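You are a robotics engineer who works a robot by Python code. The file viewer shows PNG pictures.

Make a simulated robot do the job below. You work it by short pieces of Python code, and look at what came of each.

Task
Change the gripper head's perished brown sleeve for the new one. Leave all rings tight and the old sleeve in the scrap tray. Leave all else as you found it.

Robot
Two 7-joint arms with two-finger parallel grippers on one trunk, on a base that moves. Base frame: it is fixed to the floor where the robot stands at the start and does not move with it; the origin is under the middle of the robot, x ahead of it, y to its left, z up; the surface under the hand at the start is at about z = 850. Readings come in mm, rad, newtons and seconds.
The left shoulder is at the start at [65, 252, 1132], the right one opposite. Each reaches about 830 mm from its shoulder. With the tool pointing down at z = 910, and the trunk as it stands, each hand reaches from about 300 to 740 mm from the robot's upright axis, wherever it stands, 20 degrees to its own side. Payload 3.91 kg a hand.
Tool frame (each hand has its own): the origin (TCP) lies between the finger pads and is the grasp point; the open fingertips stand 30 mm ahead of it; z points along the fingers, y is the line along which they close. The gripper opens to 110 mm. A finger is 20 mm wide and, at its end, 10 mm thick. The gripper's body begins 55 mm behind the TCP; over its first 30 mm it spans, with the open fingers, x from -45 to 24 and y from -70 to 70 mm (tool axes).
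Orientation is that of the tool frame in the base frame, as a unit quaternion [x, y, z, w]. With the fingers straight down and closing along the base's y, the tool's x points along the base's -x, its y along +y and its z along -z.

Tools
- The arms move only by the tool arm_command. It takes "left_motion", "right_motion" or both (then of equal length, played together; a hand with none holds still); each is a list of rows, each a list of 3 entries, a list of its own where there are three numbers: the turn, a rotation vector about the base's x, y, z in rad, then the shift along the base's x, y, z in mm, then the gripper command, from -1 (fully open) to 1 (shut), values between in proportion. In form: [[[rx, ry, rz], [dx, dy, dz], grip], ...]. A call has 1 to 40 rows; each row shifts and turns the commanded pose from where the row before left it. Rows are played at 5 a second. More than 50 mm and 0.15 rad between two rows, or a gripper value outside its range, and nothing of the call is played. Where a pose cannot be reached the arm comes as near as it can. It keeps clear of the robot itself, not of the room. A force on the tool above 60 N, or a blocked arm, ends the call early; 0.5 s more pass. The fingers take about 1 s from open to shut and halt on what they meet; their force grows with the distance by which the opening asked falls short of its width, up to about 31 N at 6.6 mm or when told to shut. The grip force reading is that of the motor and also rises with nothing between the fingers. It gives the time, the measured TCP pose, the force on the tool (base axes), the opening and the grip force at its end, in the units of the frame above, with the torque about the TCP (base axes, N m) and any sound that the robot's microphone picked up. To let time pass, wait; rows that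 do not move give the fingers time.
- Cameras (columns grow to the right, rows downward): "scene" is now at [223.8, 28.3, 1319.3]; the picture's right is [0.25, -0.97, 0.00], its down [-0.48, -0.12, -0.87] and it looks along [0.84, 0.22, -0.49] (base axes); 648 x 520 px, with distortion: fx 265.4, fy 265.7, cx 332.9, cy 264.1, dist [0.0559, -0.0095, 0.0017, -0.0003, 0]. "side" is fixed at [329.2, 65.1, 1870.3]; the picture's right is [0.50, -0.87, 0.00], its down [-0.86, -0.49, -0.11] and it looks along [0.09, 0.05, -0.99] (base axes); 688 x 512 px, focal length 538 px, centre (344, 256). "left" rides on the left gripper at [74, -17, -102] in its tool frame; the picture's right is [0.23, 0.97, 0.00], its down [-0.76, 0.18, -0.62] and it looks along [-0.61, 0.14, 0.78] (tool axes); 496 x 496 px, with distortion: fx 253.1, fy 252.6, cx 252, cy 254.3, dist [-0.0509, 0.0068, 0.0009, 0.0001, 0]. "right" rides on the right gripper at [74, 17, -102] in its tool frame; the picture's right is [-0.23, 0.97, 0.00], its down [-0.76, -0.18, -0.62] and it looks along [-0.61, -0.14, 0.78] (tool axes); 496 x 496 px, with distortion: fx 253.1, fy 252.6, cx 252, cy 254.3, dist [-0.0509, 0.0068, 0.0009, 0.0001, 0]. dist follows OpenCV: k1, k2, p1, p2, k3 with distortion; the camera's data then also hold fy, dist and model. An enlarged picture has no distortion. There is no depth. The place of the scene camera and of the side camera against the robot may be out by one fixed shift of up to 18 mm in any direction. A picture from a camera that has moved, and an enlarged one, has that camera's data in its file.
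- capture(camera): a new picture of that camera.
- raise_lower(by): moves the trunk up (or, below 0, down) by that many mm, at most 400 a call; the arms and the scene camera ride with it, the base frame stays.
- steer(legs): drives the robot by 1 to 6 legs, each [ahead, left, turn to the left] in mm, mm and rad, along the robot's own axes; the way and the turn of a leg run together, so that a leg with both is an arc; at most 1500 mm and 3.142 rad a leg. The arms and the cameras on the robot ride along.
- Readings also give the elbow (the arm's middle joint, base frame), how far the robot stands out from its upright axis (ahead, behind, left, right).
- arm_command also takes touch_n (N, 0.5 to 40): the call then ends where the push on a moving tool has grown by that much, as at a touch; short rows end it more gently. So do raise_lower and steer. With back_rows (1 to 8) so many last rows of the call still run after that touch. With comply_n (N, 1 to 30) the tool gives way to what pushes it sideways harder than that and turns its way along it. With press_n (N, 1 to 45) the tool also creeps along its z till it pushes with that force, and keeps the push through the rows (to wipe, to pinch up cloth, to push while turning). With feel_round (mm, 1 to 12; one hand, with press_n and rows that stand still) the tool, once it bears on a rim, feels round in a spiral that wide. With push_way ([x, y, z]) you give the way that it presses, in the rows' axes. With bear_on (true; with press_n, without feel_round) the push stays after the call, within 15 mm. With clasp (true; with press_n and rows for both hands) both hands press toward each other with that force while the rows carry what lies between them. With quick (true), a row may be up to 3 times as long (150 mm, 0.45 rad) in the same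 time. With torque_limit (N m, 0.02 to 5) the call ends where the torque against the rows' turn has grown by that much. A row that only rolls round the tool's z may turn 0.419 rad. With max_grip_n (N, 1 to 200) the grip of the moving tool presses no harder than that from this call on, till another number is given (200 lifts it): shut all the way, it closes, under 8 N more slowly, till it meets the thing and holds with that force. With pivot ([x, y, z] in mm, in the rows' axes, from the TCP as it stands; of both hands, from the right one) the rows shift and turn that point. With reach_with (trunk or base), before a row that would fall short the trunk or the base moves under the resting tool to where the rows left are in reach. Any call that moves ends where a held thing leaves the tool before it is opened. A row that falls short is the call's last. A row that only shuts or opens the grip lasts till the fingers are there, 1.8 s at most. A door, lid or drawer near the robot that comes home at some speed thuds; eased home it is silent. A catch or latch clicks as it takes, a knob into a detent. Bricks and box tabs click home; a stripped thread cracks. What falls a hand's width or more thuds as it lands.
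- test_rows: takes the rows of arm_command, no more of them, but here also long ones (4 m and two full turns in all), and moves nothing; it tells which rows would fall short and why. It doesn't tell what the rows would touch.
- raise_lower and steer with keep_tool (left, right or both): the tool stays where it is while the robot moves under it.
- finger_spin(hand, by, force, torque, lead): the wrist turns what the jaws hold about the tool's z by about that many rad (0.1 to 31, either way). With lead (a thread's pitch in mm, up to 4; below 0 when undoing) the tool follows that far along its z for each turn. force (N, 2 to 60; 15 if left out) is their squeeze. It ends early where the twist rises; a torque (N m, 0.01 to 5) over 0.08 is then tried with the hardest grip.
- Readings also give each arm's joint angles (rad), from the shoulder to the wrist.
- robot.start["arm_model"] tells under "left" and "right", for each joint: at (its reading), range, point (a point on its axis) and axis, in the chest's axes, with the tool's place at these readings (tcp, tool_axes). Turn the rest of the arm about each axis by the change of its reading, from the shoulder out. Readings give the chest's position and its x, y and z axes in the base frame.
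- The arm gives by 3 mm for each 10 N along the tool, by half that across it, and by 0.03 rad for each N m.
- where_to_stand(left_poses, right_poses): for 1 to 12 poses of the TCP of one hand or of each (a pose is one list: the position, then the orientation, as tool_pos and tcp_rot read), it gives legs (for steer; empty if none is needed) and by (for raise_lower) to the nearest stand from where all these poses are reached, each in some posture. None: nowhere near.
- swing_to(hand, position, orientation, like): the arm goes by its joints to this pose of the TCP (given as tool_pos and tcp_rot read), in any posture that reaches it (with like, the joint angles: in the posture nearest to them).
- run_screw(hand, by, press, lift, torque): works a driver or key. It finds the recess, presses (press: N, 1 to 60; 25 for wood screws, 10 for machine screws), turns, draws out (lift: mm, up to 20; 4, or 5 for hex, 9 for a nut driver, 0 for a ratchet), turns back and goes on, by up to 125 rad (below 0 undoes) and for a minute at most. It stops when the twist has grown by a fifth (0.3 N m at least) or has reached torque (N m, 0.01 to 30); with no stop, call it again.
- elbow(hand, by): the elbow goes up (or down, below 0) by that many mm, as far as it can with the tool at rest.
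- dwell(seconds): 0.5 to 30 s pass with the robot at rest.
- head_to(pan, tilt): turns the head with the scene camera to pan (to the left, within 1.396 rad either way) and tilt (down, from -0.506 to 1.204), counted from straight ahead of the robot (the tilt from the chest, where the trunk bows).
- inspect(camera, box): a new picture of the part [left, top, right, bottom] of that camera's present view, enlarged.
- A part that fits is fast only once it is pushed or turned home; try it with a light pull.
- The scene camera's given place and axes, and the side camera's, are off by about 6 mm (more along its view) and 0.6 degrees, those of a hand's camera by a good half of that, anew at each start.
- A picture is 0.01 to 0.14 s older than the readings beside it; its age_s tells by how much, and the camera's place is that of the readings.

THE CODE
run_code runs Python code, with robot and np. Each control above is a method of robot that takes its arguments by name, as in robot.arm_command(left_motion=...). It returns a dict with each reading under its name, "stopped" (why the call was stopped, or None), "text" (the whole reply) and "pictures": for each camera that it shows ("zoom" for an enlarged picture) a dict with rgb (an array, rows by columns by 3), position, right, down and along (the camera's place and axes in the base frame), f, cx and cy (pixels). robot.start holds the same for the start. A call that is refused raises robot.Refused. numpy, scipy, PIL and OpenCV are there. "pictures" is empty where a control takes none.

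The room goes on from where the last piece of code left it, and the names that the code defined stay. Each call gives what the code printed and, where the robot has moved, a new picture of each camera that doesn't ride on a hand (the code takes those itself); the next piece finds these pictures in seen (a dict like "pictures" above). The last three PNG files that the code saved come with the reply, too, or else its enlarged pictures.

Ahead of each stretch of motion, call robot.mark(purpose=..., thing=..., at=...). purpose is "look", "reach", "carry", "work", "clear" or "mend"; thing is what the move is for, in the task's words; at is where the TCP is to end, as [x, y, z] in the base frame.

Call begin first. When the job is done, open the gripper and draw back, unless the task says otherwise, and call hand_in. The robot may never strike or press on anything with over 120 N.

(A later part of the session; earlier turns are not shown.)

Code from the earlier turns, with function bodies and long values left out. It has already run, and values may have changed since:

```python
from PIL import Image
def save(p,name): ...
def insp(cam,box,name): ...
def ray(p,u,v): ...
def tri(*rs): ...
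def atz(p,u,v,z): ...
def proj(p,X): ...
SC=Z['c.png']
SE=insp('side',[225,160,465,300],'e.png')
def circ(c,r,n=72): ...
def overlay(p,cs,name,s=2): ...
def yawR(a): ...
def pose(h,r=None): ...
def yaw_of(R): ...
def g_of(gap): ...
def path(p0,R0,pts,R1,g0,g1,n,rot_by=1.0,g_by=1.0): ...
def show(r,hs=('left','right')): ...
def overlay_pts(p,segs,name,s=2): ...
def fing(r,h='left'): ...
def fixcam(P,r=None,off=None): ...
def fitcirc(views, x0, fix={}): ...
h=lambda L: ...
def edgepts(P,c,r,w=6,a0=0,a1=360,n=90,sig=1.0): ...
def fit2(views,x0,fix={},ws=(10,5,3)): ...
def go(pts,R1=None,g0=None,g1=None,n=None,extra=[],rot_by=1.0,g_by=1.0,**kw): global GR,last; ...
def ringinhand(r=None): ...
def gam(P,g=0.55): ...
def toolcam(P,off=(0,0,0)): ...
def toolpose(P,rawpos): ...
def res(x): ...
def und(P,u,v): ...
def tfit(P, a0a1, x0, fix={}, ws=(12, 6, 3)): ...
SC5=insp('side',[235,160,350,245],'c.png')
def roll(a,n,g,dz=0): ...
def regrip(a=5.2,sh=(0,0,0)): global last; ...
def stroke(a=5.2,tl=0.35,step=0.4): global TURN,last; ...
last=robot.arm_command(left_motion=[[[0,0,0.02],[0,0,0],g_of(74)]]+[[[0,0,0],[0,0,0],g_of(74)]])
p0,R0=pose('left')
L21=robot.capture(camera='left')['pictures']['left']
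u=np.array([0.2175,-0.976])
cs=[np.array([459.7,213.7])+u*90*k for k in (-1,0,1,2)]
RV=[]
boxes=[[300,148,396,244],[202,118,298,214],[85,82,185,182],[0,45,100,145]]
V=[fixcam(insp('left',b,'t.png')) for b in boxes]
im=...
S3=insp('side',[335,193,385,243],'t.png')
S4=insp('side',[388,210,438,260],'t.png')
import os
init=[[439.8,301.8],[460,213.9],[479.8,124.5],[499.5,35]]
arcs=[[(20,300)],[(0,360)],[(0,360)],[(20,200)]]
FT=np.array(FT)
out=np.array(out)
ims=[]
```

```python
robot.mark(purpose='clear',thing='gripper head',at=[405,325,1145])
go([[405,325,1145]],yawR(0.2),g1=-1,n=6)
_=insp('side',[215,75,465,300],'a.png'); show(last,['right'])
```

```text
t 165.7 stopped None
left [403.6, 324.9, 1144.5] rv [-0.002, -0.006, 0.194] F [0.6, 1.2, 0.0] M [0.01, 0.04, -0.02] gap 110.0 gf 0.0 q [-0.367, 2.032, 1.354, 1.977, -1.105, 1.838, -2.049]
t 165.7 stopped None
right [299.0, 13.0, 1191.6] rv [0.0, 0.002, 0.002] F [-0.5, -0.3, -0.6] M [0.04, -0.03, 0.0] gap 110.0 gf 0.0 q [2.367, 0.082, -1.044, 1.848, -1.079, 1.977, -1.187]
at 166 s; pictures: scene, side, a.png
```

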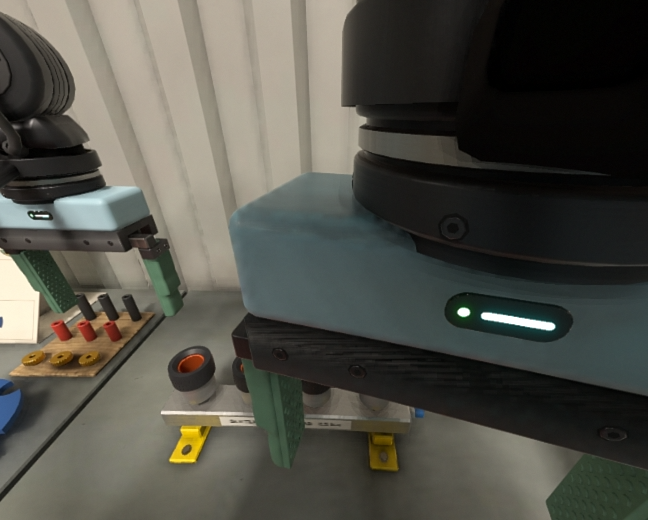

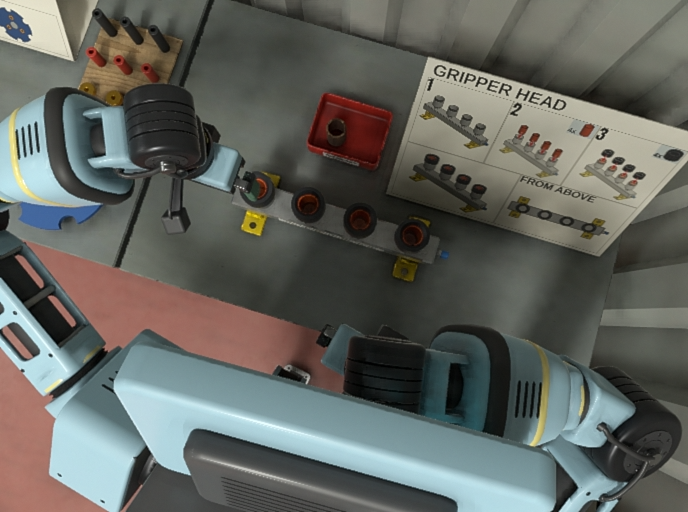

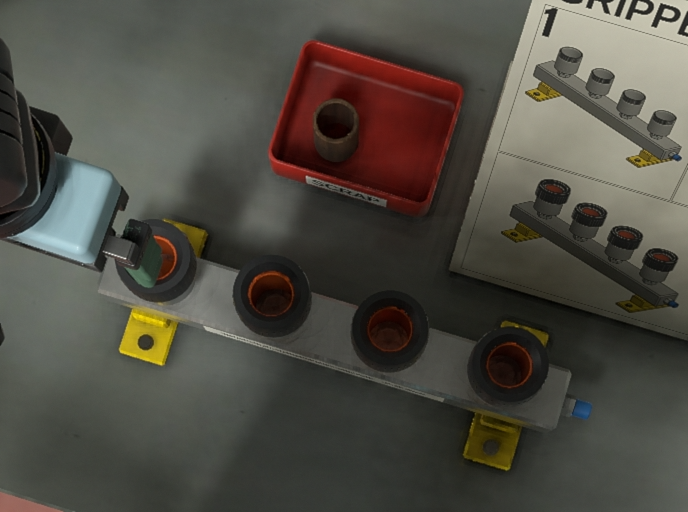

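Request:
hand_in()

```text
Handed in.
```

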